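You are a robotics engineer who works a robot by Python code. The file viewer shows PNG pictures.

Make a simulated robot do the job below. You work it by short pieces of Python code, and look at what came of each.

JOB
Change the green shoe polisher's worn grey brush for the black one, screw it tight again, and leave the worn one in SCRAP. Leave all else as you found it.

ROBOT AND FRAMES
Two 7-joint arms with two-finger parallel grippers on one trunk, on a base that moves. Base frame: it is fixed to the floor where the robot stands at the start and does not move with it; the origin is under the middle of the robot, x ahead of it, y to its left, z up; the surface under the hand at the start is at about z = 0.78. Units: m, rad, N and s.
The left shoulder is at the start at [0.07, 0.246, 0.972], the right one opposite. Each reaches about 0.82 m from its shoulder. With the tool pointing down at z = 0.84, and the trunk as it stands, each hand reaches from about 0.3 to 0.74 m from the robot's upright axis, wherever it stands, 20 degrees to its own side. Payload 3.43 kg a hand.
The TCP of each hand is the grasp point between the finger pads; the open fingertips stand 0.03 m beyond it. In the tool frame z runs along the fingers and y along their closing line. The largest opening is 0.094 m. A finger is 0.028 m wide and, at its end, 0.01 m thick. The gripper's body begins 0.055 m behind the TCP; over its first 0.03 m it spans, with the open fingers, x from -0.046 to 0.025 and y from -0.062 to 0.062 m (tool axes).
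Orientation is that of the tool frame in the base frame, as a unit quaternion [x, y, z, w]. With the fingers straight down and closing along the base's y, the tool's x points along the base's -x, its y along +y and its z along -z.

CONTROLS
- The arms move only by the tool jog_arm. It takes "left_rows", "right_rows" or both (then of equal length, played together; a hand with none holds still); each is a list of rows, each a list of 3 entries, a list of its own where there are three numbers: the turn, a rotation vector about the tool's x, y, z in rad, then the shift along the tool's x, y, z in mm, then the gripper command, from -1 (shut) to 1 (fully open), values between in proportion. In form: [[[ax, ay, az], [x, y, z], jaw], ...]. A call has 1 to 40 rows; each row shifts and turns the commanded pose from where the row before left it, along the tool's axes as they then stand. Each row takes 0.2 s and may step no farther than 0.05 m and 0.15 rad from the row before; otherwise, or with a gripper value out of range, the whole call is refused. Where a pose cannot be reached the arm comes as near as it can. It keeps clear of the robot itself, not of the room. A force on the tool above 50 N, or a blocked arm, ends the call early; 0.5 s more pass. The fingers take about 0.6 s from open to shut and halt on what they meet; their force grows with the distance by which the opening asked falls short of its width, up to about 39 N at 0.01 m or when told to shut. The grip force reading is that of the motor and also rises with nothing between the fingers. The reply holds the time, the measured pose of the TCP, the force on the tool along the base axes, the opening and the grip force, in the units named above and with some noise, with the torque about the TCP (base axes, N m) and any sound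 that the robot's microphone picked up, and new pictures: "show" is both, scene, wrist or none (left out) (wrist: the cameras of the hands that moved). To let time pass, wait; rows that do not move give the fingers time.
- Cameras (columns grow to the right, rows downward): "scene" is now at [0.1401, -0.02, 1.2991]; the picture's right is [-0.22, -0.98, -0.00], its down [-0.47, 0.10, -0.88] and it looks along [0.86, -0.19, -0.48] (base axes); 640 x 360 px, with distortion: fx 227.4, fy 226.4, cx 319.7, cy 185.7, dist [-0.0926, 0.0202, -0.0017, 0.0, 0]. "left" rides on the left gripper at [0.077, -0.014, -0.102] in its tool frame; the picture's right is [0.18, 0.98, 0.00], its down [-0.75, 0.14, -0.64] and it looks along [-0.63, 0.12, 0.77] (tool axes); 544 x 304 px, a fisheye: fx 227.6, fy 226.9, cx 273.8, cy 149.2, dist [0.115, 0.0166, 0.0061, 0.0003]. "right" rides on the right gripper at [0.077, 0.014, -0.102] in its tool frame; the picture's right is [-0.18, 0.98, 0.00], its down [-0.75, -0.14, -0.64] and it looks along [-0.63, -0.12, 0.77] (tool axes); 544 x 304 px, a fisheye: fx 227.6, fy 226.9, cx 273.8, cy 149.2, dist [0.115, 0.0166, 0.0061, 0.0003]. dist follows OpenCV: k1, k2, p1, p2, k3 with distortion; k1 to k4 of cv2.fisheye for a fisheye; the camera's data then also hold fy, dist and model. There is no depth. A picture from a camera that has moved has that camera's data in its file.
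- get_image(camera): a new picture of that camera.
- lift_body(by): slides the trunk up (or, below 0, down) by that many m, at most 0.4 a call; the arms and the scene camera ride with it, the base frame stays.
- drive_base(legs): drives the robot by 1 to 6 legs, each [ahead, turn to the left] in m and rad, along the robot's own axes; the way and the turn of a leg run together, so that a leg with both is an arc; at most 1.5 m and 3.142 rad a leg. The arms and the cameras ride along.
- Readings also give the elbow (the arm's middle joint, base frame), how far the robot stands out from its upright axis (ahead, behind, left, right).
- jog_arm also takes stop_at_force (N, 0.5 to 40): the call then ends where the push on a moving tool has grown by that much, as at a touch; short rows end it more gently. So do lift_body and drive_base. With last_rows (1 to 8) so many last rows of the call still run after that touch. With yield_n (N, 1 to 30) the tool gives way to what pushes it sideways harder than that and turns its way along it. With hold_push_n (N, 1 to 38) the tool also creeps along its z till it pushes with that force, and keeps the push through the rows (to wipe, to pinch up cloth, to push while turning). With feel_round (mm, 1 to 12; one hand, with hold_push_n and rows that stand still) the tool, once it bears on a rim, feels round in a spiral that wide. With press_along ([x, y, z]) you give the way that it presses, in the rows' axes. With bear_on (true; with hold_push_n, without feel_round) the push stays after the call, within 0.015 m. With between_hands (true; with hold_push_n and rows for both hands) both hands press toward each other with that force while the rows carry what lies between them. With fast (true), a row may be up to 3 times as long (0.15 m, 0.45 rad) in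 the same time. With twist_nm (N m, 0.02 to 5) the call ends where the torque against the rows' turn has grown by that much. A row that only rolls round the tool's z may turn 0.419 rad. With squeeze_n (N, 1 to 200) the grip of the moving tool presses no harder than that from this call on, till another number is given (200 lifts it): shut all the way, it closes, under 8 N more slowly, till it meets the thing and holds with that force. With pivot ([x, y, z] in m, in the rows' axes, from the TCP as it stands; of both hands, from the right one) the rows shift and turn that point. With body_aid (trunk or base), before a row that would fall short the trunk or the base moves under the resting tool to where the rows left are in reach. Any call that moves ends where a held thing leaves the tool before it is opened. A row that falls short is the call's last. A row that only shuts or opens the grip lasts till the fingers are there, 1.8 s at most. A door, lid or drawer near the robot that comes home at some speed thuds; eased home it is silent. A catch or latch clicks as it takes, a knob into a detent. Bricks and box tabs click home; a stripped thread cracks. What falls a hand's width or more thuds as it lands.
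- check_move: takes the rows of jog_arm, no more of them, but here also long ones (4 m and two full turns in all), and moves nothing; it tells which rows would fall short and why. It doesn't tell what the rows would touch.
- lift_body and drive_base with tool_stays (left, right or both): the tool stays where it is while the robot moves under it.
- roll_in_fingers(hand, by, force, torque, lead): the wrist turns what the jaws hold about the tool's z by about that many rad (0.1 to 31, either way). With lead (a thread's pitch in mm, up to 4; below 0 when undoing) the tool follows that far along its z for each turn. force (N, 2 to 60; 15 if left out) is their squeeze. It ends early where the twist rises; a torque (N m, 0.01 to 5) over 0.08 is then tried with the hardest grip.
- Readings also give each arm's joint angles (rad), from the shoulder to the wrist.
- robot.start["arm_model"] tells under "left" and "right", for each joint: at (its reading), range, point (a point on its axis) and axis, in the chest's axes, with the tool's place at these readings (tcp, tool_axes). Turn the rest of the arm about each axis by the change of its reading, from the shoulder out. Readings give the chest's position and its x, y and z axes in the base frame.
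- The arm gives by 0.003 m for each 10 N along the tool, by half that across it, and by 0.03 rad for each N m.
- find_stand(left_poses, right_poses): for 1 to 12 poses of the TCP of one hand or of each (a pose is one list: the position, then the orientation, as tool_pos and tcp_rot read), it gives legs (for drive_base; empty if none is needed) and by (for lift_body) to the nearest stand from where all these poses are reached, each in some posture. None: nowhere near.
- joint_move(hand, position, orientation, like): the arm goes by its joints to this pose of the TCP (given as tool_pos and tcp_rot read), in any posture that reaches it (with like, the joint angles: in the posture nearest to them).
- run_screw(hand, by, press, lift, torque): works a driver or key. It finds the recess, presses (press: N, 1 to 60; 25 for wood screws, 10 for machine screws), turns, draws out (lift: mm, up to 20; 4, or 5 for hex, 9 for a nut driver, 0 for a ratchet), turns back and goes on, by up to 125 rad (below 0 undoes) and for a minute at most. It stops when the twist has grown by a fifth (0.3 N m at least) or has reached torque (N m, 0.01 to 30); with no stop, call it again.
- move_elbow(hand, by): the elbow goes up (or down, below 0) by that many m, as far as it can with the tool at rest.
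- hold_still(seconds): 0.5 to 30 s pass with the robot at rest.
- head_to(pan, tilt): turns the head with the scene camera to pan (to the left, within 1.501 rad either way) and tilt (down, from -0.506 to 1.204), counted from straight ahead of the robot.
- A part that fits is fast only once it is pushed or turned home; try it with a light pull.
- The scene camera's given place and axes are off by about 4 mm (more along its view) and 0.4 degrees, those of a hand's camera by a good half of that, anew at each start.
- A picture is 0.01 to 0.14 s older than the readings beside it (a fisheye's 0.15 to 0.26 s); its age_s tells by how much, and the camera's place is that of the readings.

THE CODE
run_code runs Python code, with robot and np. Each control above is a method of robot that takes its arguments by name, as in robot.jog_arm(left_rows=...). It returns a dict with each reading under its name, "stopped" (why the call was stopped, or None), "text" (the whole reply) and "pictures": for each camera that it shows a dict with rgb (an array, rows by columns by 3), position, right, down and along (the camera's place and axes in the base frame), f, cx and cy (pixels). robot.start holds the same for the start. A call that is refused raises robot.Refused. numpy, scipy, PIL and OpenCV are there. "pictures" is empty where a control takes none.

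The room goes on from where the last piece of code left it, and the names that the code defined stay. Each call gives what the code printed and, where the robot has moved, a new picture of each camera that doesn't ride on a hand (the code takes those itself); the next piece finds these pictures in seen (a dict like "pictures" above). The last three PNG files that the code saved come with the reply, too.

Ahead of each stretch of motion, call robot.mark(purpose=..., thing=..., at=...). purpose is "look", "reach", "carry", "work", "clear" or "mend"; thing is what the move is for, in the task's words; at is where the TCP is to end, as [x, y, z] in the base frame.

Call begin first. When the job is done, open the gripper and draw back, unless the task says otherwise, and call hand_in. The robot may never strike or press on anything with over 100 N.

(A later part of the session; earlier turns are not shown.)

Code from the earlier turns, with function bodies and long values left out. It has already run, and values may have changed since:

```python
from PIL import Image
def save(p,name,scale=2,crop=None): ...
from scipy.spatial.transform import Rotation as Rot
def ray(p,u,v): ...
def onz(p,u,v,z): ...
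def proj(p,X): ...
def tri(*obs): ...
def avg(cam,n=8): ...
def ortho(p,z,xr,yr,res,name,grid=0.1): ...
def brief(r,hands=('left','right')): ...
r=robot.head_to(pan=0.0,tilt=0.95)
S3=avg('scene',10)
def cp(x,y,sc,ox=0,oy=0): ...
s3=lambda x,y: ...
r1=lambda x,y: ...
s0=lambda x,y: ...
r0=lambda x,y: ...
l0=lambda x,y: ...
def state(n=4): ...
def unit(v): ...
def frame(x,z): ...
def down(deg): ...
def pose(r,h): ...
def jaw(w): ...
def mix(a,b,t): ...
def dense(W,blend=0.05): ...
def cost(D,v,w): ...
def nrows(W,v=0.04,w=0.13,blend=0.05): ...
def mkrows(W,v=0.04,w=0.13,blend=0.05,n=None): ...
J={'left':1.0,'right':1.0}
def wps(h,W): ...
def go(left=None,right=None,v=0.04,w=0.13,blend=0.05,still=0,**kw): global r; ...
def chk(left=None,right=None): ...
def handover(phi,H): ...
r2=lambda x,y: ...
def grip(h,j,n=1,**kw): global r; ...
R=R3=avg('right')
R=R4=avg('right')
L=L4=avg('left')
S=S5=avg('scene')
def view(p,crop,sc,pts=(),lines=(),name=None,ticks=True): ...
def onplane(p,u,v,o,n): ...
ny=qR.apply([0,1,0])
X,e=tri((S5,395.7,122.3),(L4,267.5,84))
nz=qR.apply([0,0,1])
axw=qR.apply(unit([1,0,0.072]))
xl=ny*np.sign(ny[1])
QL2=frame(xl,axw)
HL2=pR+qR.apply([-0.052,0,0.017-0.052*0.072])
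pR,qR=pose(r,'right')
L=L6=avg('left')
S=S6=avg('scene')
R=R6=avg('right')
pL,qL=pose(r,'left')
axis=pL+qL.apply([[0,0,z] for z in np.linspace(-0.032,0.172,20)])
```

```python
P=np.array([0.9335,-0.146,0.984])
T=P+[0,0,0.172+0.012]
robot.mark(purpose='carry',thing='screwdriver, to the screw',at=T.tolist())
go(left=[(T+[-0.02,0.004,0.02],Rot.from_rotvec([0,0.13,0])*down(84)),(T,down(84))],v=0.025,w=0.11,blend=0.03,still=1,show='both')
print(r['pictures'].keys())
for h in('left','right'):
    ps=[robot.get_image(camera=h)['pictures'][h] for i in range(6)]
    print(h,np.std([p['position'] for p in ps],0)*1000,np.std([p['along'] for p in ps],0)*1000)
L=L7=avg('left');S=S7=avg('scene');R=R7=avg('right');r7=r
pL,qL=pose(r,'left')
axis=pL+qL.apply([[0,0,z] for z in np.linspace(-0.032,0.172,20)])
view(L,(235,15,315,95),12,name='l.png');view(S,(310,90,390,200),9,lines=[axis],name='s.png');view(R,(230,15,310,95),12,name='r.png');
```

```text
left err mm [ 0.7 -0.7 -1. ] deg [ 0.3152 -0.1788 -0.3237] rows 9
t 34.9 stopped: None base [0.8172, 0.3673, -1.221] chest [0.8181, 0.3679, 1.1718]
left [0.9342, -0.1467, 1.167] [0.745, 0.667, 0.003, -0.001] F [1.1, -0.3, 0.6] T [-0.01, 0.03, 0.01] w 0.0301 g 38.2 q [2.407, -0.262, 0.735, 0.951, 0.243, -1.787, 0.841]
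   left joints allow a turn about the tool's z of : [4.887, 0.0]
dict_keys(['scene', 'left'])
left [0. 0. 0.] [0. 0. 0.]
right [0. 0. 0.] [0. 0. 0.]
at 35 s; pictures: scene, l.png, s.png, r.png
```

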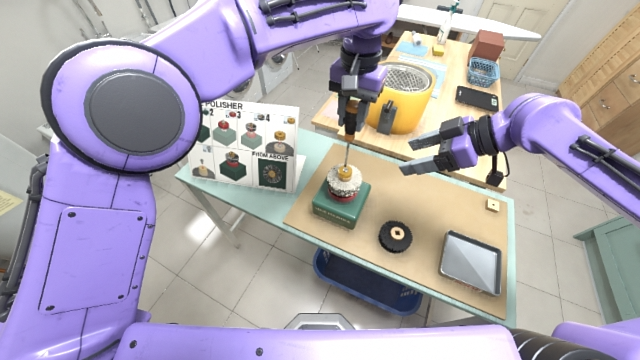

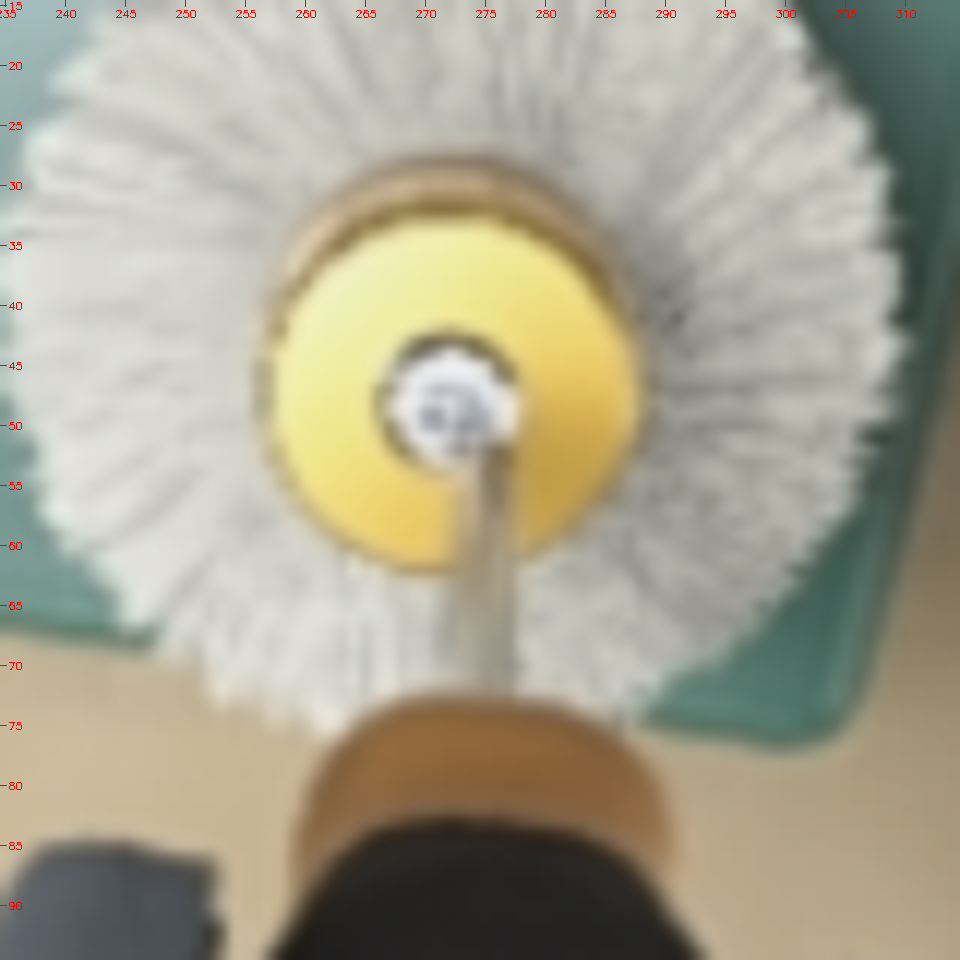

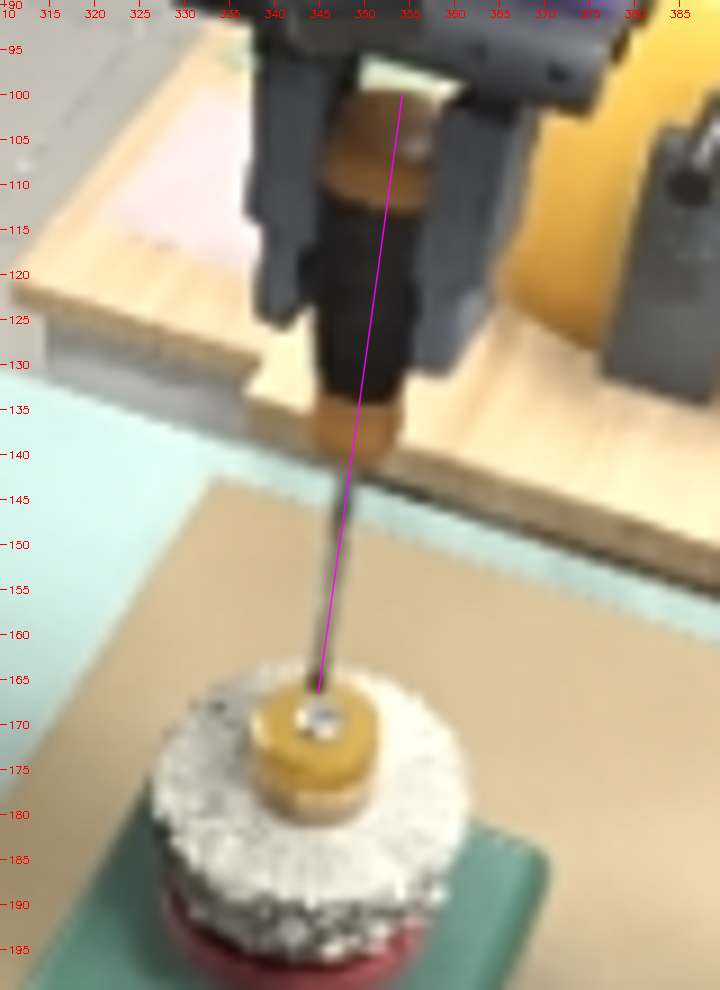

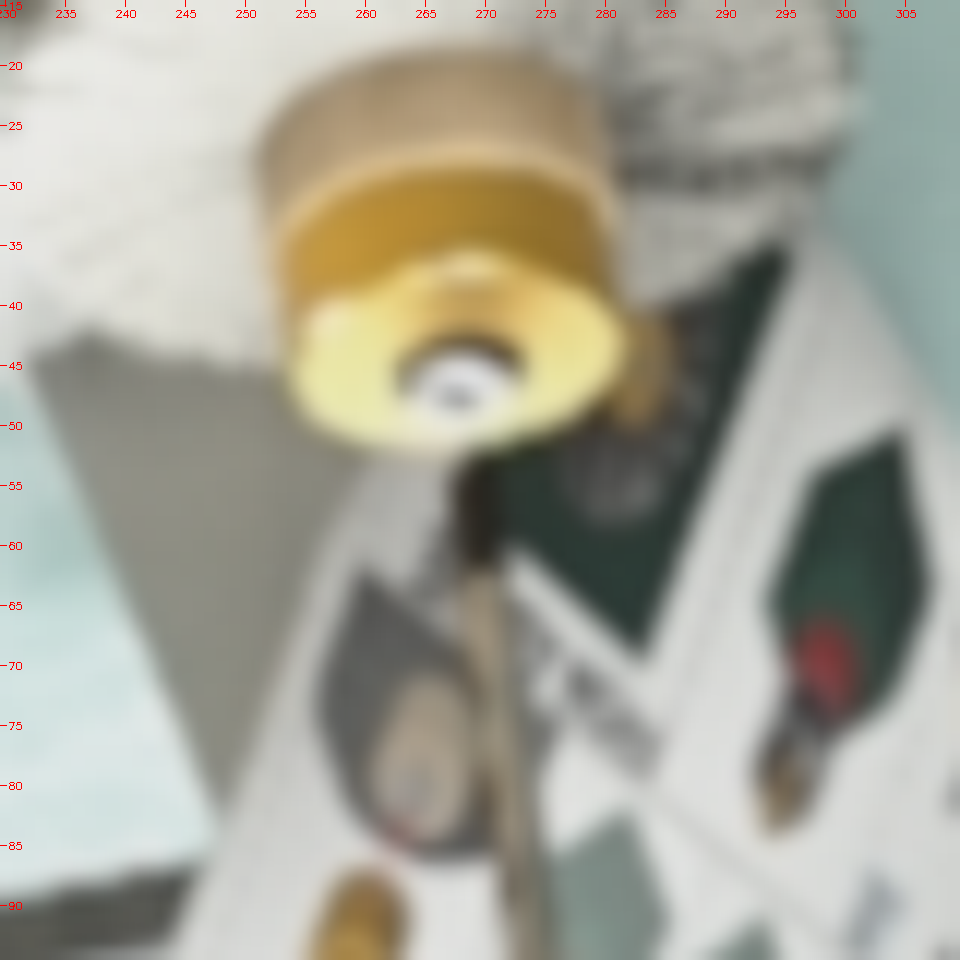

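```python
print(robot.check_move(left_rows=[[[0,0,-0.3],[0,0,0],-1]]*8)['text'])
print(robot.check_move(left_rows=[[[0,0,0.3],[0,0,0],-1]]*14)['text'])
sc=tri((L7,272.0,49.2),(R7,267.8,47.4));tp=tri((L7,274.7,51.6),(R7,268.6,53.5))
print(sc,tp,(tp[0]-sc[0])*1000, qL.inv().apply(tp[0]-pL)*1000)
print(r['text'])
```

```text
left hand would fall short: row 8 (row 8: the arm would meet the robot's body; short by 0.0 m and 0.227 rad; another posture of the arm reaches the last pose; with body_aid the robot looks for a place from which the rows are in reach)
every row is in reach
(array([ 0.9321, -0.1466,  0.9817]), [array([-0.1,  1. ]), array([ 0.8, -0.4])]) (array([ 0.9355, -0.1474,  0.9892]), [array([-0.1,  1. ]), array([ 0.8, -0.4])]) [ 3.3657 -0.7241  7.5967] [ -1.5556   0.9312 177.7478]
t: 34.9
left_tool_pos: [0.9342, -0.1467, 1.167]
left_tcp_rot: [0.745, 0.667, 0.003, -0.001]
left_ft_force: [1.1, -0.3, 0.6]
left_wrist_torque: [-0.01, 0.03, 0.01]
left_gripper_width: 0.0301
left_grip_force: 38.2
left_joint angles: [2.407, -0.262, 0.735, 0.951, 0.243, -1.787, 0.841]
left_elbow: [1.0544, 0.166, 1.3626]
right_tool_pos: [0.7783, -0.1205, 1.1302]
right_tcp_rot: [0.053, 0.921, -0.024, 0.386]
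right_ft_force: [0.9, -0.8, 0.6]
right_wrist_torque: [-0.02, 0.0, 0.0]
right_gripper_width: 0.0706
right_grip_force: 0.1
right_joint angles: [1.827, 1.466, 1.597, 2.21, -0.766, -1.21, -0.059]
right_elbow: [0.3633, 0.0663, 1.1871]
left joints allow a turn about the tool's z of: [4.887, 0.0]
trunk travel left (down, up): [-0.751, 0.089]
robot x, y, heading: [0.8172, 0.3673, -1.221]
stands out: [0.577, 0.272, 0.313, 0.599]
chest position: [0.8181, 0.3679, 1.1718]
chest axes: [[0.345, -0.9386, -0.0003], [0.9386, 0.345, 0.0002], [-0.0001, -0.0003, 1.0]]
head pan, tilt: [0.0, 0.948]
at 35 s; pictures: scene
```

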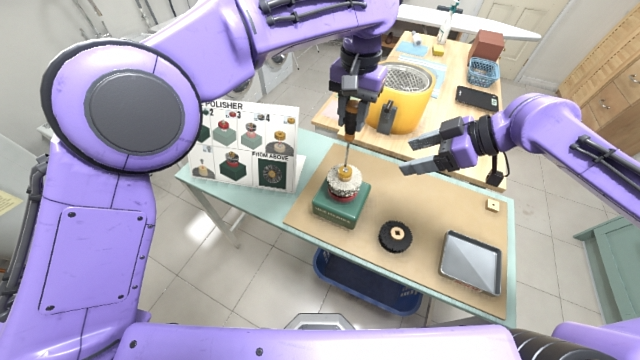

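```python
def rel(h,dw,j=None,n=1,rot=None,still=0,**kw):
    global r
    p,Q=pose(r,h);j=J[h] if j is None else j
    rv=np.zeros(3) if rot is None else Q.inv().apply(np.radians(rot))
    rows=[]
    for i in range(n):
        Qi=Q*Rot.from_rotvec(rv*i/n)
        rows.append([(rv/n).tolist(),(Qi.inv().apply(np.array(dw,float))/n).tolist(),j])
    rows+=[[[0,0,0],[0,0,0],j]]*still
    r=robot.jog_arm(**{h+'_rows':rows},**kw);J[h]=j
    print('moved mm',(pose(r,h)[0]-p)*1000);brief(r,(h,));return r
robot.mark(purpose='reach',thing='screw',at=(pL+[-0.0033,0.0004,-0.002]).tolist())
rel('left',[-3.3,0.4,-2])
L=L8=avg('left');R=R8=avg('right');r8=r
a=view(L,(235,15,315,95),9);b=view(R,(230,15,310,95),9);Image.fromarray(np.hstack([a,b])).save('l.png')
```

```text
moved mm [-3.6  1.1 -0.2]
t 35.5 stopped: None base [0.8172, 0.3673, -1.221] chest [0.8178, 0.3679, 1.1718]
left [0.9306, -0.1456, 1.1668] [0.744, 0.668, 0.002, 0.0] F [-0.3, -0.3, -0.1] T [0.02, -0.03, -0.03] w 0.0301 g 38.1 q [2.407, -0.269, 0.737, 0.951, 0.244, -1.782, 0.845]
   left joints allow a turn about the tool's z of : [4.887, 0.0]
at 36 s; pictures: scene, l.png
```

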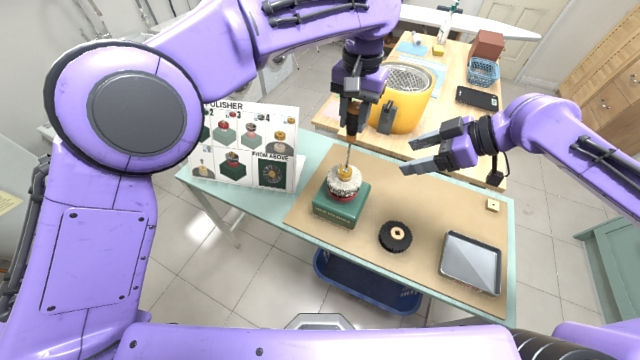

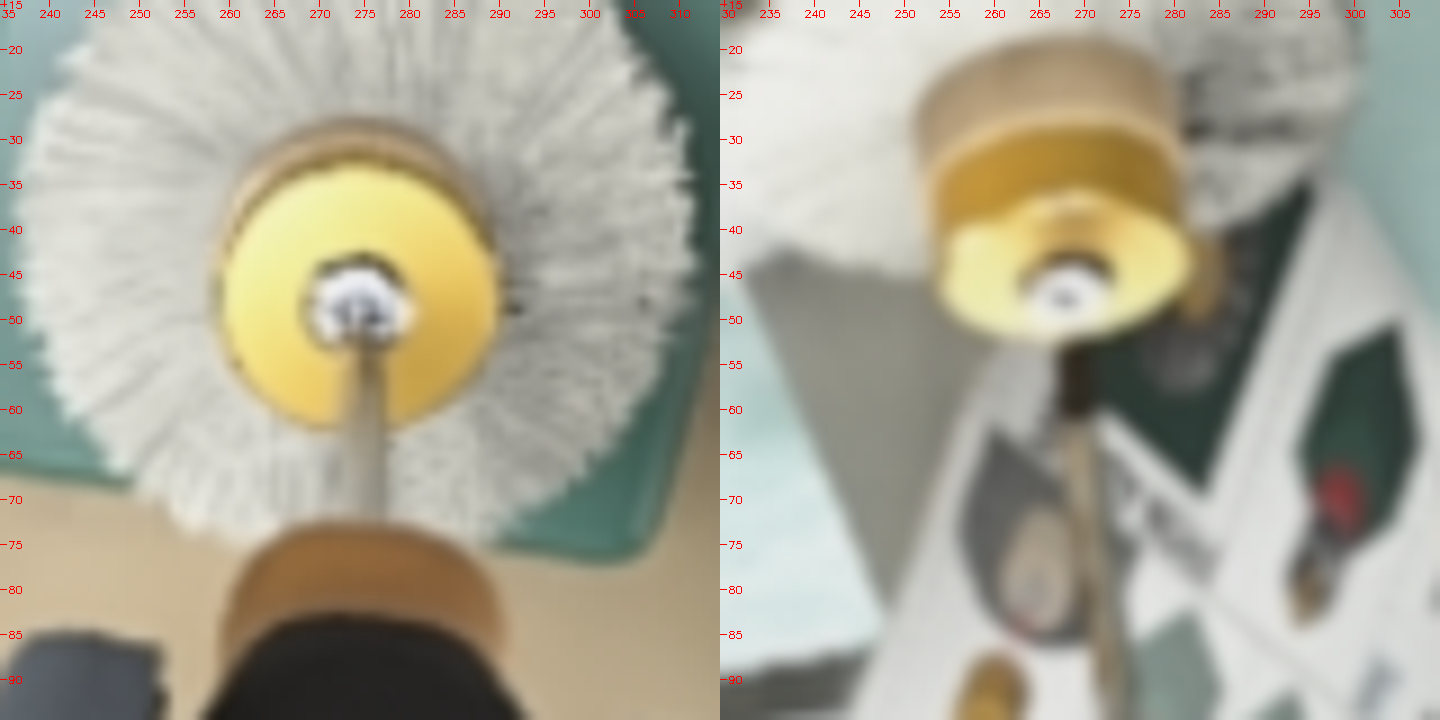

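```python
robot.mark(purpose='work',thing='screw (undo)',at=(pose(r,'left')[0]+[0,0,-0.008]).tolist())
r=robot.run_screw(hand='left',by=-10,press=12,lift=4);brief(r)
L=L9=avg('left');R=R9=avg('right');r9=r
a=view(L,(235,15,315,95),9);b=view(R,(230,15,310,95),9);Image.fromarray(np.hstack([a,b])).save('l.png')
```

```text
t 77.9 stopped: the arm was blocked; the commanded pose is now the measured one base [0.8172, 0.3673, -1.221] chest [0.8188, 0.3677, 1.1694]
left [0.9317, -0.1471, 1.1602] [0.94, 0.341, 0.002, -0.009] F [-0.1, -0.2, -1.6] T [-0.03, 0.08, 0.03] w 0.0299 g 38.2 q [2.424, -0.305, 0.653, 0.937, 0.344, -1.785, 0.031]
right [0.779, -0.1213, 1.1306] [0.053, 0.92, -0.025, 0.388] F [0.9, -0.3, 0.3] T [-0.02, 0.02, 0.0] w 0.0706 g 0.1 q [1.831, 1.464, 1.6, 2.206, -0.761, -1.215, -0.054]
   the left upper arm leant on something, up to 73 N : 
   hardest press of base, trunk or arm so far : 72 N
   stops so far : 1
   turned : -8.831
at 78 s; hardest press of base, trunk or arm so far: 72 N; pictures: scene, l.png
```

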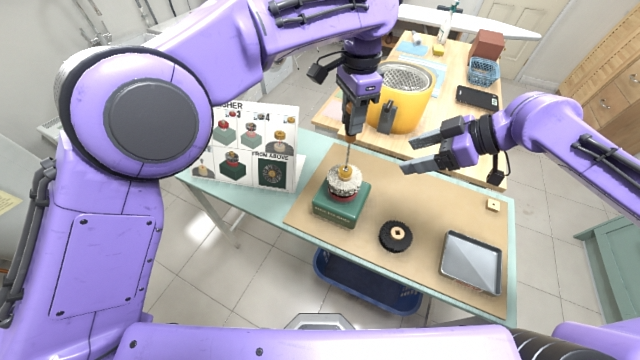

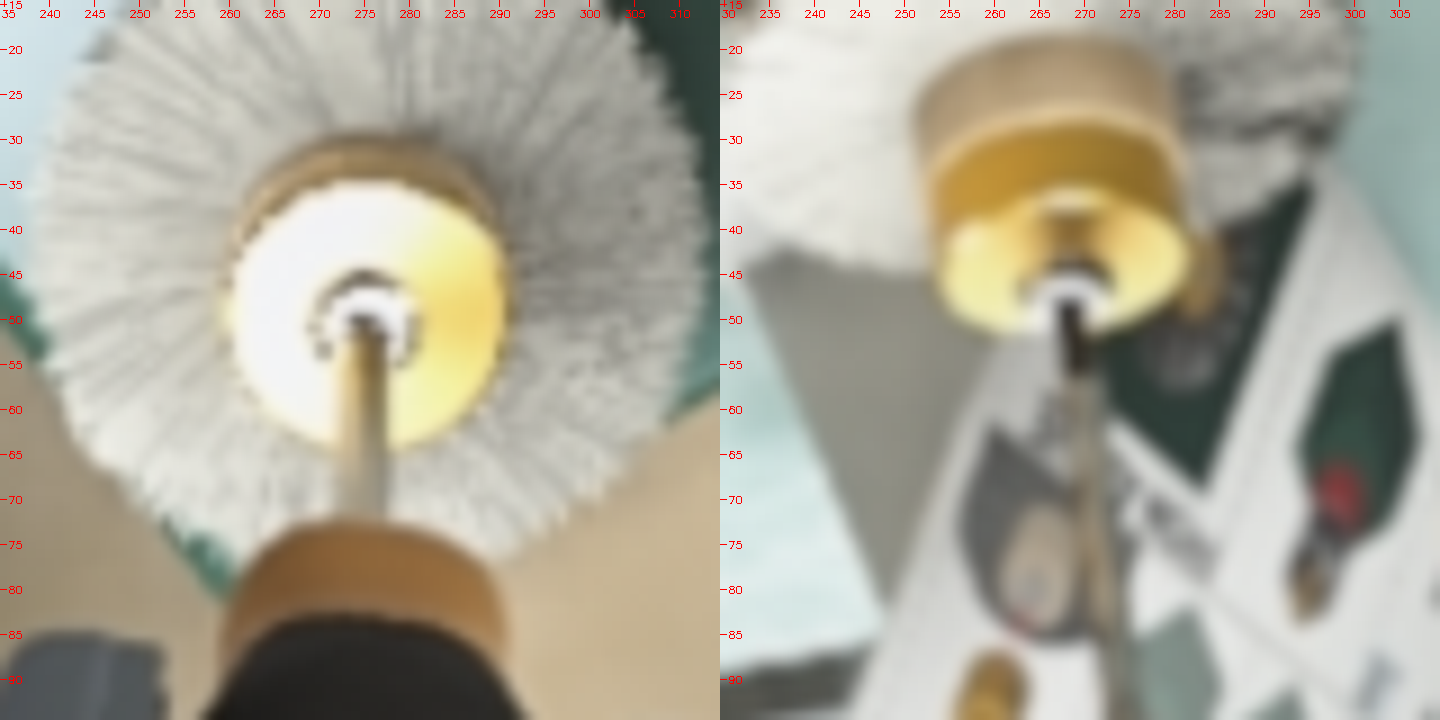

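```python
print(r['text'])
from scipy.optimize import least_squares
AM=robot.start['arm_model']
def fk(h,q):
    m=AM[h];Rr=np.eye(3);t=np.zeros(3);pts=[]
    for i in range(7):
        a=np.array(m['axis'][i]);p=np.array(m['point'][i]);pts.append(Rr@p+t)
        Ri=Rot.from_rotvec(unit(a)*(q[i]-m['at'][i])).as_matrix()
        t=t+Rr@(p-Ri@p);Rr=Rr@Ri
    return Rr@np.array(m['tcp'])+t,Rot.from_matrix(Rr@np.array(m['tool_axes']).T),np.array(pts)
def chest(r): return np.array(r['chest position']),Rot.from_matrix(np.array(r['chest axes']).T)
def ik(h,p,Q,q0,q3,C=None):
    c,Cq=C or chest(r);pc=Cq.inv().apply(p-c);Qc=Cq.inv()*Q
    def f(q):
        a,b,_=fk(h,q);return np.r_[a-pc,0.2*(b*Qc.inv()).as_rotvec(),0.1*(q[2]-q3)]
    s=least_squares(f,q0);return s.x,np.linalg.norm(s.fun)
q=np.array(r['left_joint angles']);pL,qL=pose(r,'left')
for q3 in np.arange(0.65,2.4,0.2):
    q,e=ik('left',pL,qL,q,q3);print(q.round(2),fk('left',q)[2][3],round(e,4))
save(avg('scene'),'s.png',2)
```

```text
t: 77.9
left_tool_pos: [0.9317, -0.1471, 1.1602]
left_tcp_rot: [0.94, 0.341, 0.002, -0.009]
left_ft_force: [-0.1, -0.2, -1.6]
left_wrist_torque: [-0.03, 0.08, 0.03]
left_gripper_width: 0.0299
left_grip_force: 38.2
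left_joint angles: [2.424, -0.305, 0.653, 0.937, 0.344, -1.785, 0.031]
left_elbow: [1.0437, 0.1691, 1.3575]
right_tool_pos: [0.779, -0.1213, 1.1306]
right_tcp_rot: [0.053, 0.92, -0.025, 0.388]
right_ft_force: [0.9, -0.3, 0.3]
right_wrist_torque: [-0.02, 0.02, 0.0]
right_gripper_width: 0.0706
right_grip_force: 0.1
right_joint angles: [1.831, 1.464, 1.6, 2.206, -0.761, -1.215, -0.054]
right_elbow: [0.3659, 0.0665, 1.1856]
the left upper arm leant on something, up to 73 N
trunk travel left (down, up): [-0.75, 0.09]
robot x, y, heading: [0.8172, 0.3673, -1.221]
stands out: [0.582, 0.272, 0.314, 0.599]
chest position: [0.8188, 0.3677, 1.1694]
chest axes: [[0.3449, -0.9386, -0.0005], [0.9386, 0.3449, 0.0003], [-0.0001, -0.0005, 1.0]]
head pan, tilt: [0.0, 0.948]
hardest press of base, trunk or arm so far: 72 N
stops so far: 1
stopped: the arm was blocked; the commanded pose is now the measured one
turned: -8.831
[ 2.42 -0.31  0.65  0.93  0.35 -1.79  0.03] [0.2659 0.1405 0.1874] 0.0
[ 2.34 -0.22  0.85  0.93  0.13 -1.83  0.16] [0.2836 0.1606 0.178 ] 0.0
[ 2.24 -0.15  1.05  0.93 -0.06 -1.91  0.28] [0.3008 0.1766 0.1628] 0.0
[ 2.13 -0.11  1.25  0.93 -0.23 -2.01  0.41] [0.3163 0.1877 0.1432] 0.0
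[ 2.02 -0.08  1.45  0.93 -0.37 -2.14  0.53] [0.3295 0.1935 0.1205] 0.0
[ 1.9  -0.08  1.65  0.93 -0.48 -2.29  0.66] [0.3397 0.1941 0.0958] 0.0
[ 1.79 -0.1   1.85  0.93 -0.56 -2.48  0.81] [0.3465 0.1893 0.0703] 0.0
[ 1.68 -0.14  2.05  0.93 -0.59 -2.72  1.  ] [0.3494 0.1793 0.0452] 0.0
[ 1.59 -0.19  2.22  0.93 -0.39 -3.14  1.38] [0.3489 0.1675 0.0245] 0.0037
at 78 s; hardest press of base, trunk or arm so far: 72 N; pictures: s.png
```

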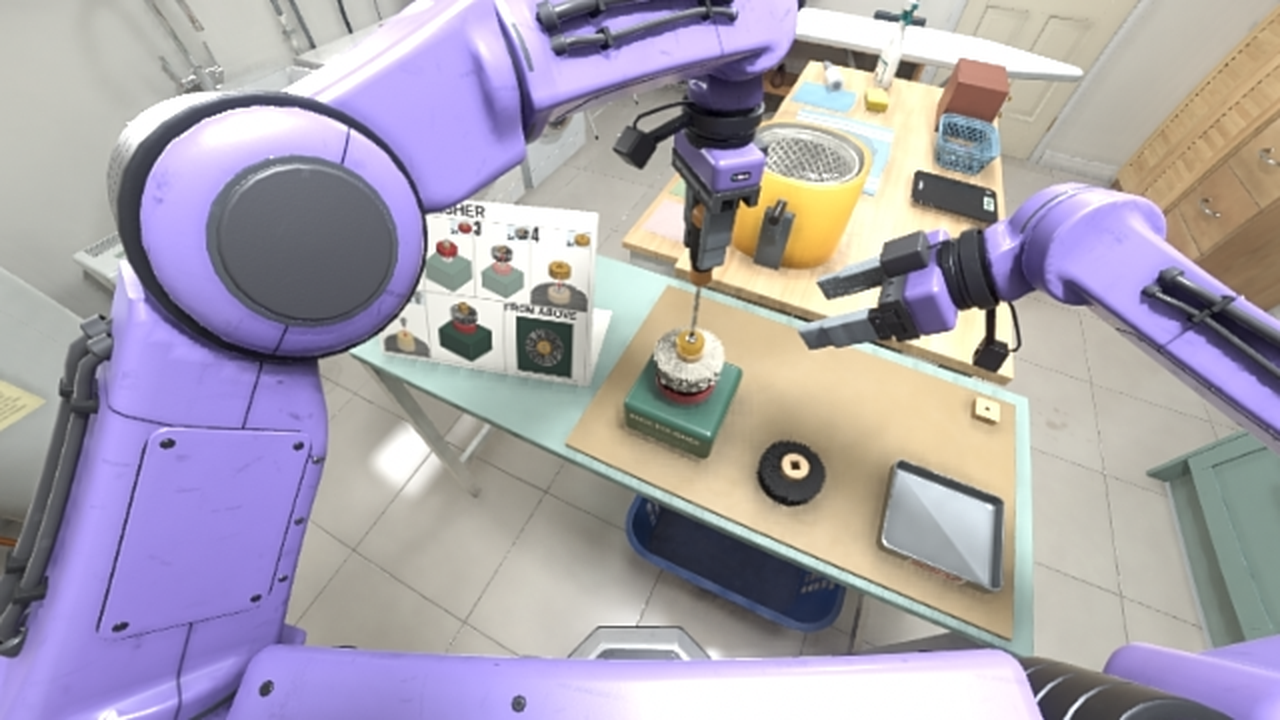

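```python
for hd in(-70,-84,-90):
    C=(chest(r)[0],Rot.from_euler('z',hd,degrees=True));print('heading',hd)
    q=np.array(r['left_joint angles'])
    for q3 in(0.3,0.65,1.0,1.4):
        q,e=ik('left',pL,qL,q,q3,C);print(' L',q.round(2),fk('left',q)[2][3],round(e,4))
    for z in(0.98,1.07):
      q=np.array([1.8,0.5,1.5,1.5,-0.6,-1.8,0])
      for q3 in(1.0,1.3,1.6):
        q,e=ik('right',np.array([0.932,-0.146,z]),down(150),q,q3,C);print(' R',z,q.round(2),fk('right',q)[2][3],round(e,4))
```

```text
heading -70
 L [ 2.53 -0.5   0.3   0.94  0.77 -1.78 -0.15] [0.2371 0.1006 0.1884] 0.0
 L [ 2.42 -0.31  0.65  0.94  0.34 -1.78  0.03] [0.2659 0.1417 0.188 ] 0.0
 L [ 2.26 -0.16  1.    0.94 -0.02 -1.89  0.25] [0.2968 0.1745 0.1675] 0.0
 L [ 2.05 -0.08  1.4   0.94 -0.33 -2.11  0.5 ] [0.3268 0.1942 0.1265] 0.0
 R 0.98 [ 2.02  0.35  1.    1.57 -0.71 -1.43  0.72] [ 0.3291 -0.3227  0.1081] 0.0
 R 0.98 [ 1.79  0.45  1.3   1.57 -0.86 -1.68  0.88] [ 0.3383 -0.3461  0.0517] 0.0
 R 0.98 [ 1.55  0.48  1.6   1.57 -0.96 -1.94  1.02] [ 0.3408 -0.3524 -0.005 ] 0.0
 R 1.07 [ 2.21  0.34  1.    1.52 -0.47 -1.58  0.7 ] [ 0.3056 -0.3185  0.1547] 0.0
 R 1.07 [ 1.98  0.43  1.3   1.52 -0.63 -1.82  0.9 ] [ 0.3251 -0.3415  0.1024] 0.0
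 R 1.07 [ 1.75  0.46  1.6   1.52 -0.71 -2.08  1.08] [ 0.3383 -0.3476  0.0485] 0.0
heading -84
 L [ 2.69 -0.22  0.3   1.34  0.54 -1.58 -0.17] [0.2175 0.1737 0.2401] 0.0
 L [ 2.55  0.06  0.65  1.34  0.1  -1.63  0.14] [0.252  0.2452 0.227 ] 0.0
 L [ 2.34  0.25  1.    1.34 -0.19 -1.81  0.42] [0.2871 0.2931 0.1881] 0.0
 L [ 2.07  0.35  1.4   1.34 -0.39 -2.09  0.71] [0.3202 0.318  0.1301] 0.0
 R 0.98 [ 1.98 -0.06  1.    1.22 -0.53 -1.44  0.51] [ 0.34   -0.2046  0.1002] 0.0
 R 0.98 [ 1.77  0.04  1.3   1.22 -0.78 -1.68  0.7 ] [ 0.3561 -0.2284  0.0499] 0.0
 R 0.98 [ 1.55  0.06  1.6   1.22 -0.97 -1.94  0.84] [ 0.3607 -0.2352 -0.0049] 0.0
 R 1.07 [ 2.16 -0.07  1.    1.17 -0.3  -1.6   0.5 ] [ 0.3175 -0.201   0.1462] 0.0
 R 1.07 [ 1.96  0.02  1.3   1.17 -0.55 -1.81  0.7 ] [ 0.3414 -0.2235  0.1024] 0.0
 R 1.07 [ 1.75  0.05  1.6   1.17 -0.73 -2.06  0.89] [ 0.3558 -0.2299  0.0521] 0.0
heading -90
 L [ 2.75 -0.08  0.3   1.48  0.4  -1.52 -0.11] [0.207  0.2153 0.2549] 0.0
 L [ 2.59  0.23  0.65  1.48 -0.01 -1.62  0.23] [0.2402 0.2947 0.2311] 0.0
 L [ 2.37  0.42  1.    1.48 -0.26 -1.83  0.52] [0.2729 0.3425 0.1851] 0.0
 L [ 2.08  0.52  1.4   1.48 -0.4  -2.12  0.8 ] [0.3039 0.3658 0.1252] 0.0
 R 0.98 [ 1.95 -0.23  1.    1.04 -0.46 -1.49  0.43] [ 0.3322 -0.1556  0.0876] 0.0
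 R 0.98 [ 1.76 -0.15  1.3   1.04 -0.74 -1.69  0.61] [ 0.3488 -0.1761  0.0443] 0.0
 R 0.98 [ 1.55 -0.12  1.6   1.04 -0.97 -1.94  0.74] [ 0.3537 -0.182  -0.0043] 0.0
 R 1.07 [ 2.13 -0.25  1.    0.99 -0.22 -1.65  0.43] [ 0.3116 -0.1518  0.1318] 0.0
 R 1.07 [ 1.95 -0.16  1.3   0.99 -0.5  -1.83  0.62] [ 0.3342 -0.1706  0.0955] 0.0
 R 1.07 [ 1.75 -0.14  1.6   0.99 -0.73 -2.06  0.78] [ 0.3475 -0.176   0.0522] 0.0
at 78 s; hardest press of base, trunk or arm so far: 72 N; pictures: none, as the robot has not moved
```

```python
robot.mark(purpose='mend',thing='left arm, clear of the chest',at=(pL+[0,0,0.01]).tolist())
r=robot.move_elbow(hand='left',by=-0.045);brief(r,('left',));print(r['left_elbow'])
if r['left_joint angles'][1]>-0.24 and not r['stopped']:
    rel('left',[0,0,10])
    r=robot.drive_base(legs=[[0,-0.19]],tool_stays='both');brief(r)
L=avg('left');R=avg('right')
a=view(L,(235,15,315,95),9);b=view(R,(230,15,310,95),9);Image.fromarray(np.hstack([a,b])).save('l.png')
```

```text
t 79.2 stopped: None base [0.8172, 0.3673, -1.221] chest [0.8191, 0.3677, 1.1694]
left [0.9317, -0.1471, 1.1606] [0.94, 0.341, 0.002, -0.009] F [0.1, 0.1, 0.0] T [-0.08, 0.02, 0.0] w 0.0299 g 38.0 q [2.15, -0.11, 1.218, 0.932, -0.197, -2.0, 0.389]
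   hardest press of base, trunk or arm so far : 72 N
   stops so far : 1
[1.098, 0.1385, 1.3178]
moved mm [ 1.5  0.2 10.6]
t 79.8 stopped: None base [0.8172, 0.3673, -1.221] chest [0.8187, 0.3681, 1.1694]
left [0.9332, -0.1469, 1.1712] [0.94, 0.34, 0.002, -0.011] F [-1.2, 0.3, -1.5] T [0.03, -0.03, 0.0] w 0.0299 g 38.9 q [2.164, -0.12, 1.216, 0.904, -0.166, -2.032, 0.391]
   left joints allow a turn about the tool's z of : [4.014, -2.269]
   hardest press of base, trunk or arm so far : 72 N
   stops so far : 1
t 82.6 stopped: None base [0.8185, 0.3647, -1.41] chest [0.8189, 0.368, 1.1697]
left [0.9336, -0.1464, 1.1708] [0.94, 0.341, 0.002, -0.008] F [-0.6, 0.1, -0.7] T [0.04, 0.0, -0.04] w 0.0299 g 37.7 q [2.232, 0.208, 1.173, 1.248, -0.243, -1.943, 0.504]
right [0.7785, -0.1221, 1.1286] [0.054, 0.921, -0.024, 0.385] F [0.2, -0.4, -0.6] T [0.01, 0.0, 0.01] w 0.0706 g 0.1 q [1.819, 1.122, 1.571, 2.037, -0.756, -1.154, -0.117]
   hardest press of base, trunk or arm so far : 72 N
   stops so far : 1
at 83 s; hardest press of base, trunk or arm so far: 72 N; pictures: scene, l.png
```

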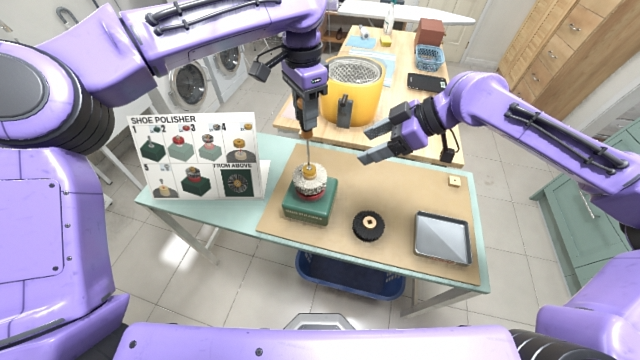

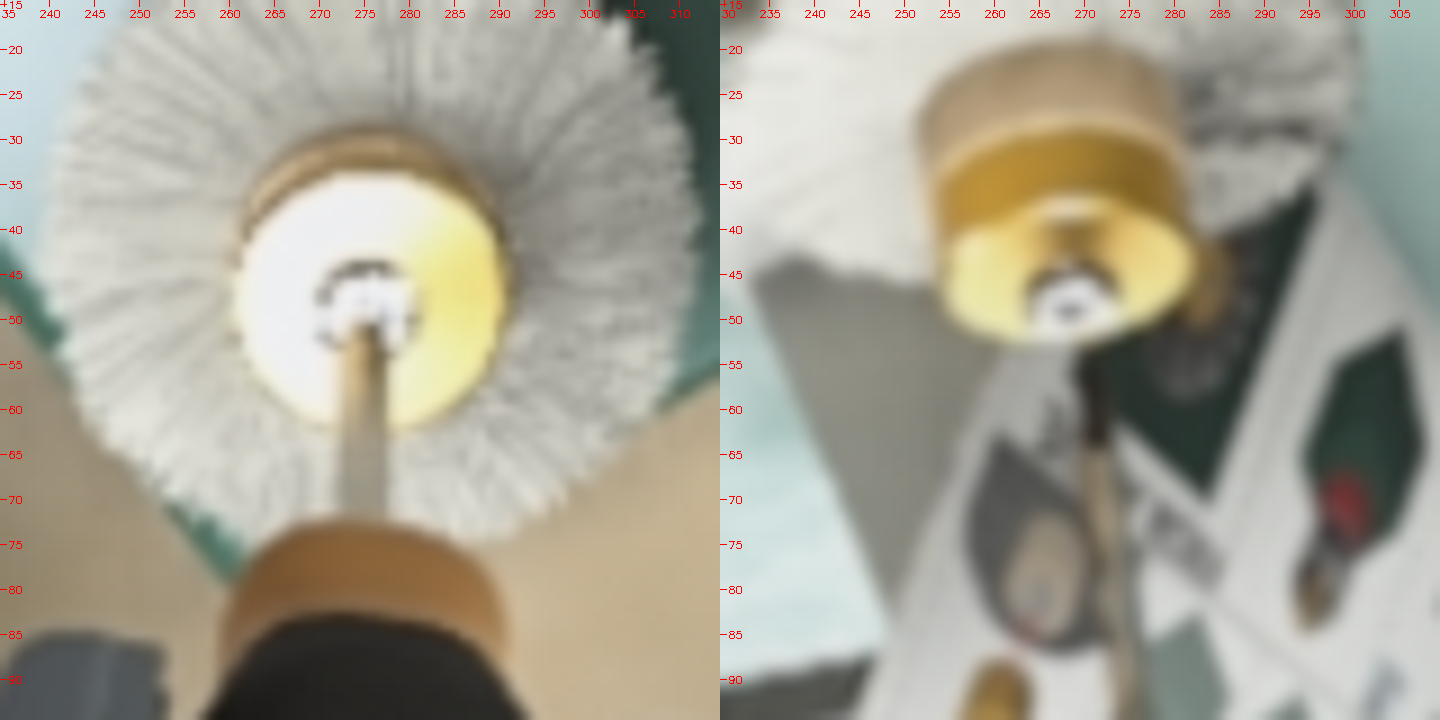

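```python
def two(name='l.png'):
    global L,R
    L=avg('left');R=avg('right')
    a=view(L,(245,20,305,90),12);b=view(R,(240,20,300,90),12);Image.fromarray(np.hstack([a,b])).save(name)
    print('tool z',pose(r,'left')[1].apply([0,0,1]),'yaw',np.degrees(np.arctan2(*pose(r,'left')[1].apply([1,0,0])[1::-1])))
robot.mark(purpose='reach',thing='screw',at=(pose(r,'left')[0]+[-0.0005,0.001,-0.003]).tolist())
rel('left',[-0.5,1.0,-3],rot=[-0.85,0,0]);two()
```

```text
moved mm [-1.1  0.9 -1.9]
t 83.3 stopped: None base [0.8185, 0.3647, -1.41] chest [0.8188, 0.368, 1.1697]
left [0.9325, -0.1455, 1.1689] [0.94, 0.342, 0.001, -0.003] F [-0.5, 0.1, -1.2] T [0.0, 0.0, -0.03] w 0.0299 g 38.1 q [2.234, 0.211, 1.171, 1.262, -0.264, -1.922, 0.504]
   left joints allow a turn about the tool's z of : [4.189, -3.142]
   hardest press of base, trunk or arm so far : 72 N
   stops so far : 1
tool z [-0.0002  0.0063 -1.    ] yaw 39.985230328994916
at 83 s; hardest press of base, trunk or arm so far: 72 N; pictures: scene, l.png
```

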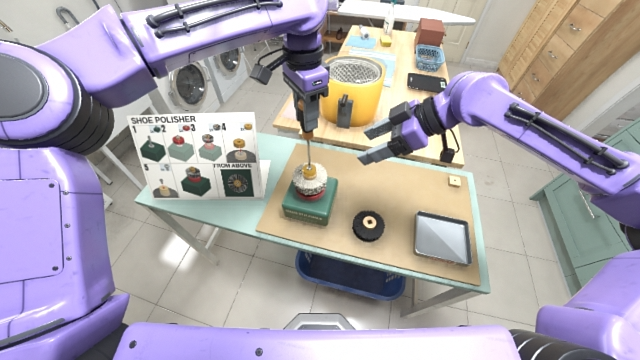

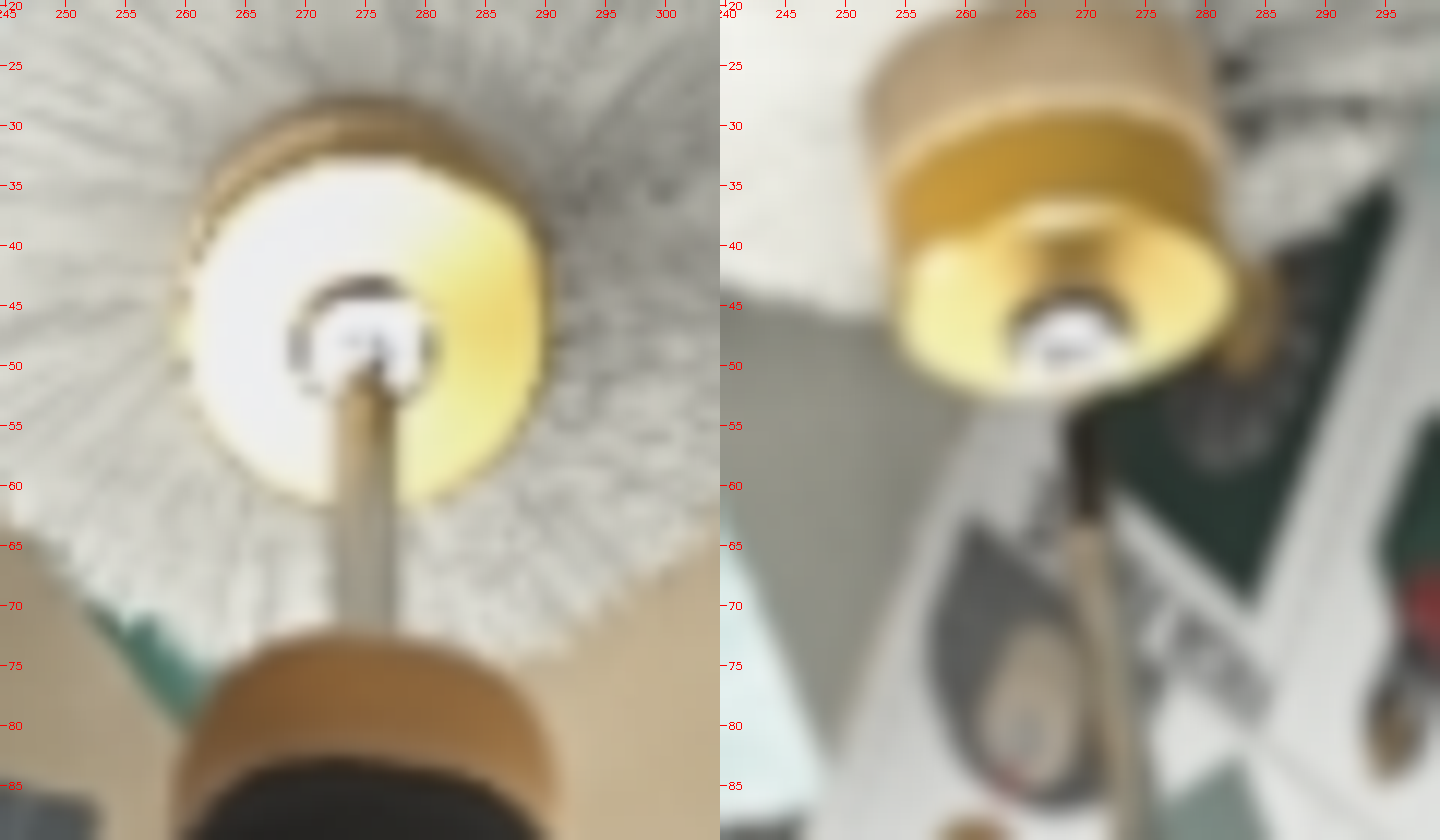

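```python
R10=R
robot.mark(purpose='work',thing='screw (undo)',at=(pose(r,'left')[0]+[0,0,-0.005]).tolist())
r=robot.run_screw(hand='left',by=-32,press=10,lift=4);brief(r);two()
```

```text
t 137.8 stopped: None base [0.8185, 0.3647, -1.41] chest [0.8188, 0.3677, 1.1697]
left [0.9312, -0.1487, 1.1676] [0.625, 0.78, 0.0, -0.007] F [0.3, 0.5, 0.1] T [-0.03, -0.02, 0.01] w 0.0299 g 37.7 q [2.623, -0.171, 0.449, 1.255, 0.412, -1.616, 1.026]
right [0.7783, -0.1224, 1.1287] [0.054, 0.921, -0.024, 0.385] F [0.0, 0.8, 0.5] T [-0.02, 0.0, 0.01] w 0.0706 g 0.1 q [1.819, 1.124, 1.571, 2.037, -0.754, -1.155, -0.117]
   hardest press of base, trunk or arm so far : 72 N
   stops so far : 1
   turned : -11.781
tool z [-0.0109  0.0088 -0.9999] yaw 102.58811617379304
at 138 s; hardest press of base, trunk or arm so far: 72 N; pictures: scene, l.png
```

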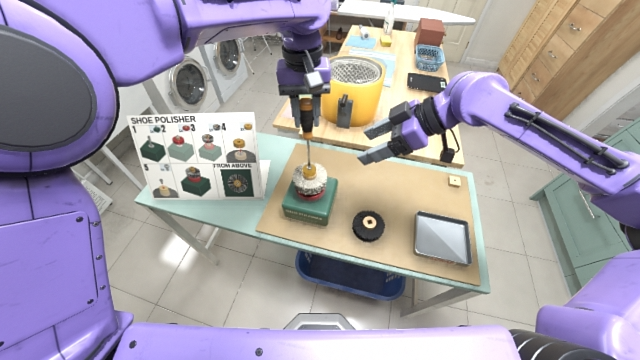

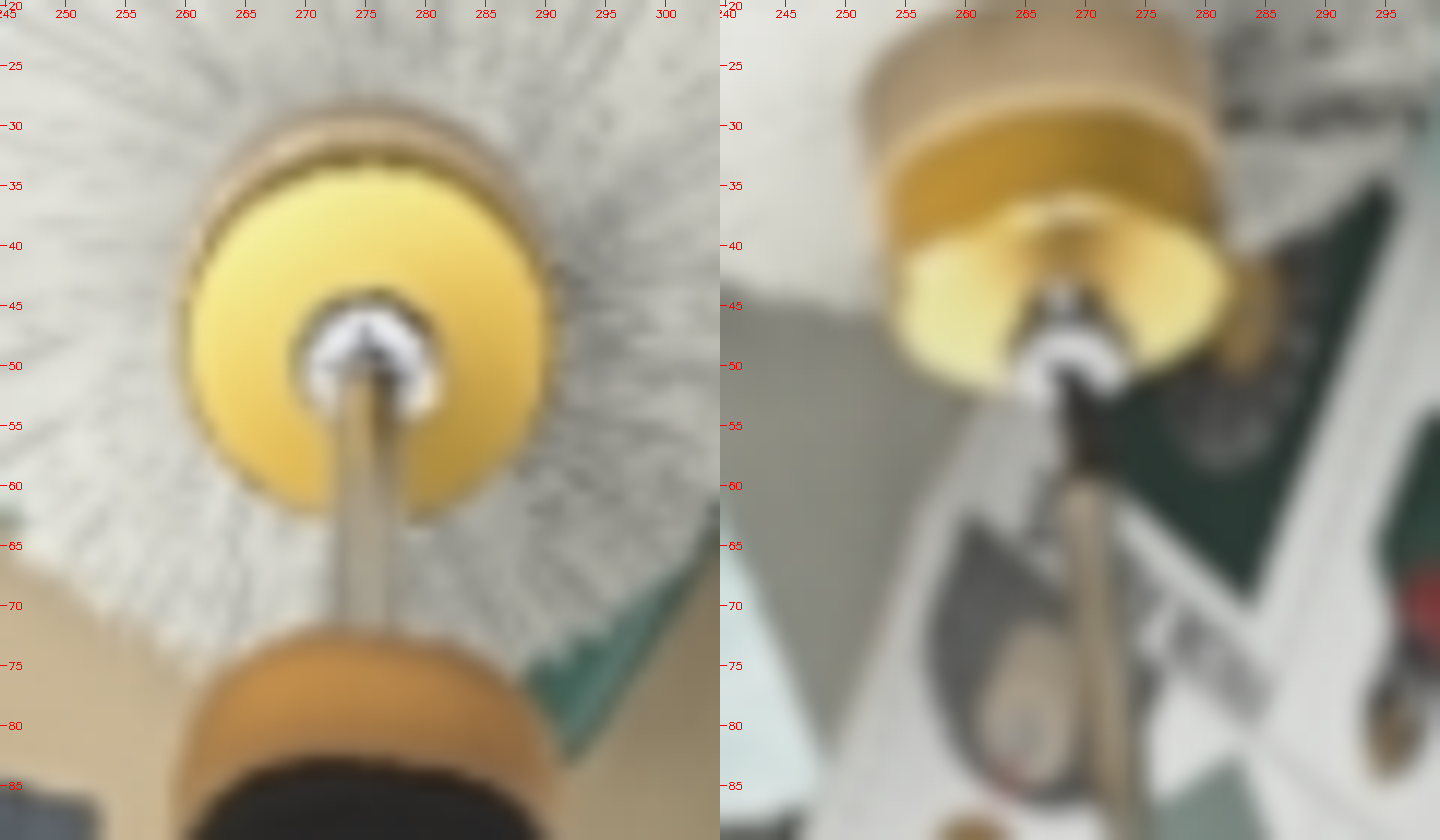

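```python
print(r['text'][-500:])
def scan(h,q3s):
    q=np.array(r[h+'_joint angles']);p,Q=pose(r,h)
    for q3 in q3s:
        q,e=ik(h,p,Q,q,q3);print(q.round(2),fk(h,q)[2][3],round(e,4))
scan('left',[0.15,0.25,0.35,0.45,0.55,0.8,1.1,1.3,1.5,1.7])
q=np.array(r['left_joint angles']);c,Cq=chest(r);print(Cq.inv().apply(np.array(r['left_elbow'])-c),fk('left',q)[2][3])
```

```text
_grip_force: 0.1
right_joint angles: [1.819, 1.124, 1.571, 2.037, -0.754, -1.155, -0.117]
right_elbow: [0.3647, 0.0741, 1.2079]
trunk travel left (down, up): [-0.75, 0.09]
robot x, y, heading: [0.8185, 0.3647, -1.41]
stands out: [0.589, 0.272, 0.309, 0.561]
chest position: [0.8188, 0.3677, 1.1697]
chest axes: [[0.1619, -0.9868, -0.0005], [0.9868, 0.1619, 0.0002], [-0.0001, -0.0006, 1.0]]
head pan, tilt: [0.0, 0.948]
hardest press of base, trunk or arm so far: 72 N
stops so far: 1
turned: -11.781
[ 2.69 -0.41  0.15  1.24  0.82 -1.66  0.82] [0.2101 0.1257 0.2247] 0.0
[ 2.68 -0.33  0.25  1.24  0.68 -1.63  0.88] [0.2173 0.1451 0.2296] 0.0
[ 2.65 -0.25  0.35  1.24  0.54 -1.62  0.95] [0.2256 0.1648 0.2319] 0.0
[ 2.62 -0.17  0.45  1.24  0.41 -1.62  1.03] [0.2349 0.184  0.2315] 0.0
[ 2.58 -0.1   0.55  1.24  0.29 -1.64  1.11] [0.2449 0.2023 0.2284] 0.0
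[ 2.45  0.06  0.8   1.24  0.02 -1.71  1.31] [0.2706 0.2415 0.2107] 0.0
[ 2.27  0.18  1.1   1.24 -0.21 -1.87  1.54] [0.2997 0.2735 0.1765] 0.0
[ 2.14  0.23  1.3   1.24 -0.33 -2.01  1.68] [0.3167 0.2857 0.1491] 0.0
[ 2.01  0.26  1.5   1.24 -0.41 -2.16  1.82] [0.3314 0.2913 0.1197] 0.0
[ 1.87  0.25  1.7   1.24 -0.47 -2.35  1.98] [0.3435 0.2903 0.0889] 0.0
[0.233  0.1825 0.2328] [0.2334 0.1844 0.2327]
at 138 s; hardest press of base, trunk or arm so far: 72 N; pictures: none, as the robot has not moved
```

```python
robot.mark(purpose='work',thing='screw (undo)',at=(pose(r,'left')[0]+[0,0,0.004]).tolist())
def upright(dz,extra=(0,0)):
    z=pose(r,'left')[1].apply([0,0,1])
    rel('left',[z[0]*175+extra[0],z[1]*175+extra[1],dz],rot=np.degrees(np.cross(z,[0,0,-1])))
upright(4.5)
r=robot.move_elbow(hand='left',by=-0.11);brief(r,('left',));two()
```

```text
moved mm [-0.3  2.8  5.6]
t 138.5 stopped: None base [0.8185, 0.3647, -1.41] chest [0.8185, 0.3682, 1.1697]
left [0.9309, -0.1459, 1.1732] [0.625, 0.781, 0.001, -0.001] F [-0.3, 0.1, -1.0] T [-0.01, -0.01, 0.02] w 0.0299 g 38.5 q [2.634, -0.178, 0.45, 1.251, 0.414, -1.627, 1.037]
   left joints allow a turn about the tool's z of : [5.411, -0.698]
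   hardest press of base, trunk or arm so far : 72 N
   stops so far : 1
t 140.1 stopped: None base [0.8185, 0.3647, -1.41] chest [0.8187, 0.3675, 1.1713]
left [0.9313, -0.146, 1.1732] [0.624, 0.781, 0.0, -0.002] F [-0.2, 0.4, -0.6] T [-0.01, 0.01, -0.01] w 0.0298 g 38.8 q [2.058, 0.255, 1.443, 1.257, -0.391, -2.122, 1.796]
   hardest press of base, trunk or arm so far : 72 N
   stops so far : 1
tool z [-0.0031  0.0025 -1.    ] yaw 102.75176833932437
at 140 s; hardest press of base, trunk or arm so far: 72 N; pictures: scene, l.png
```

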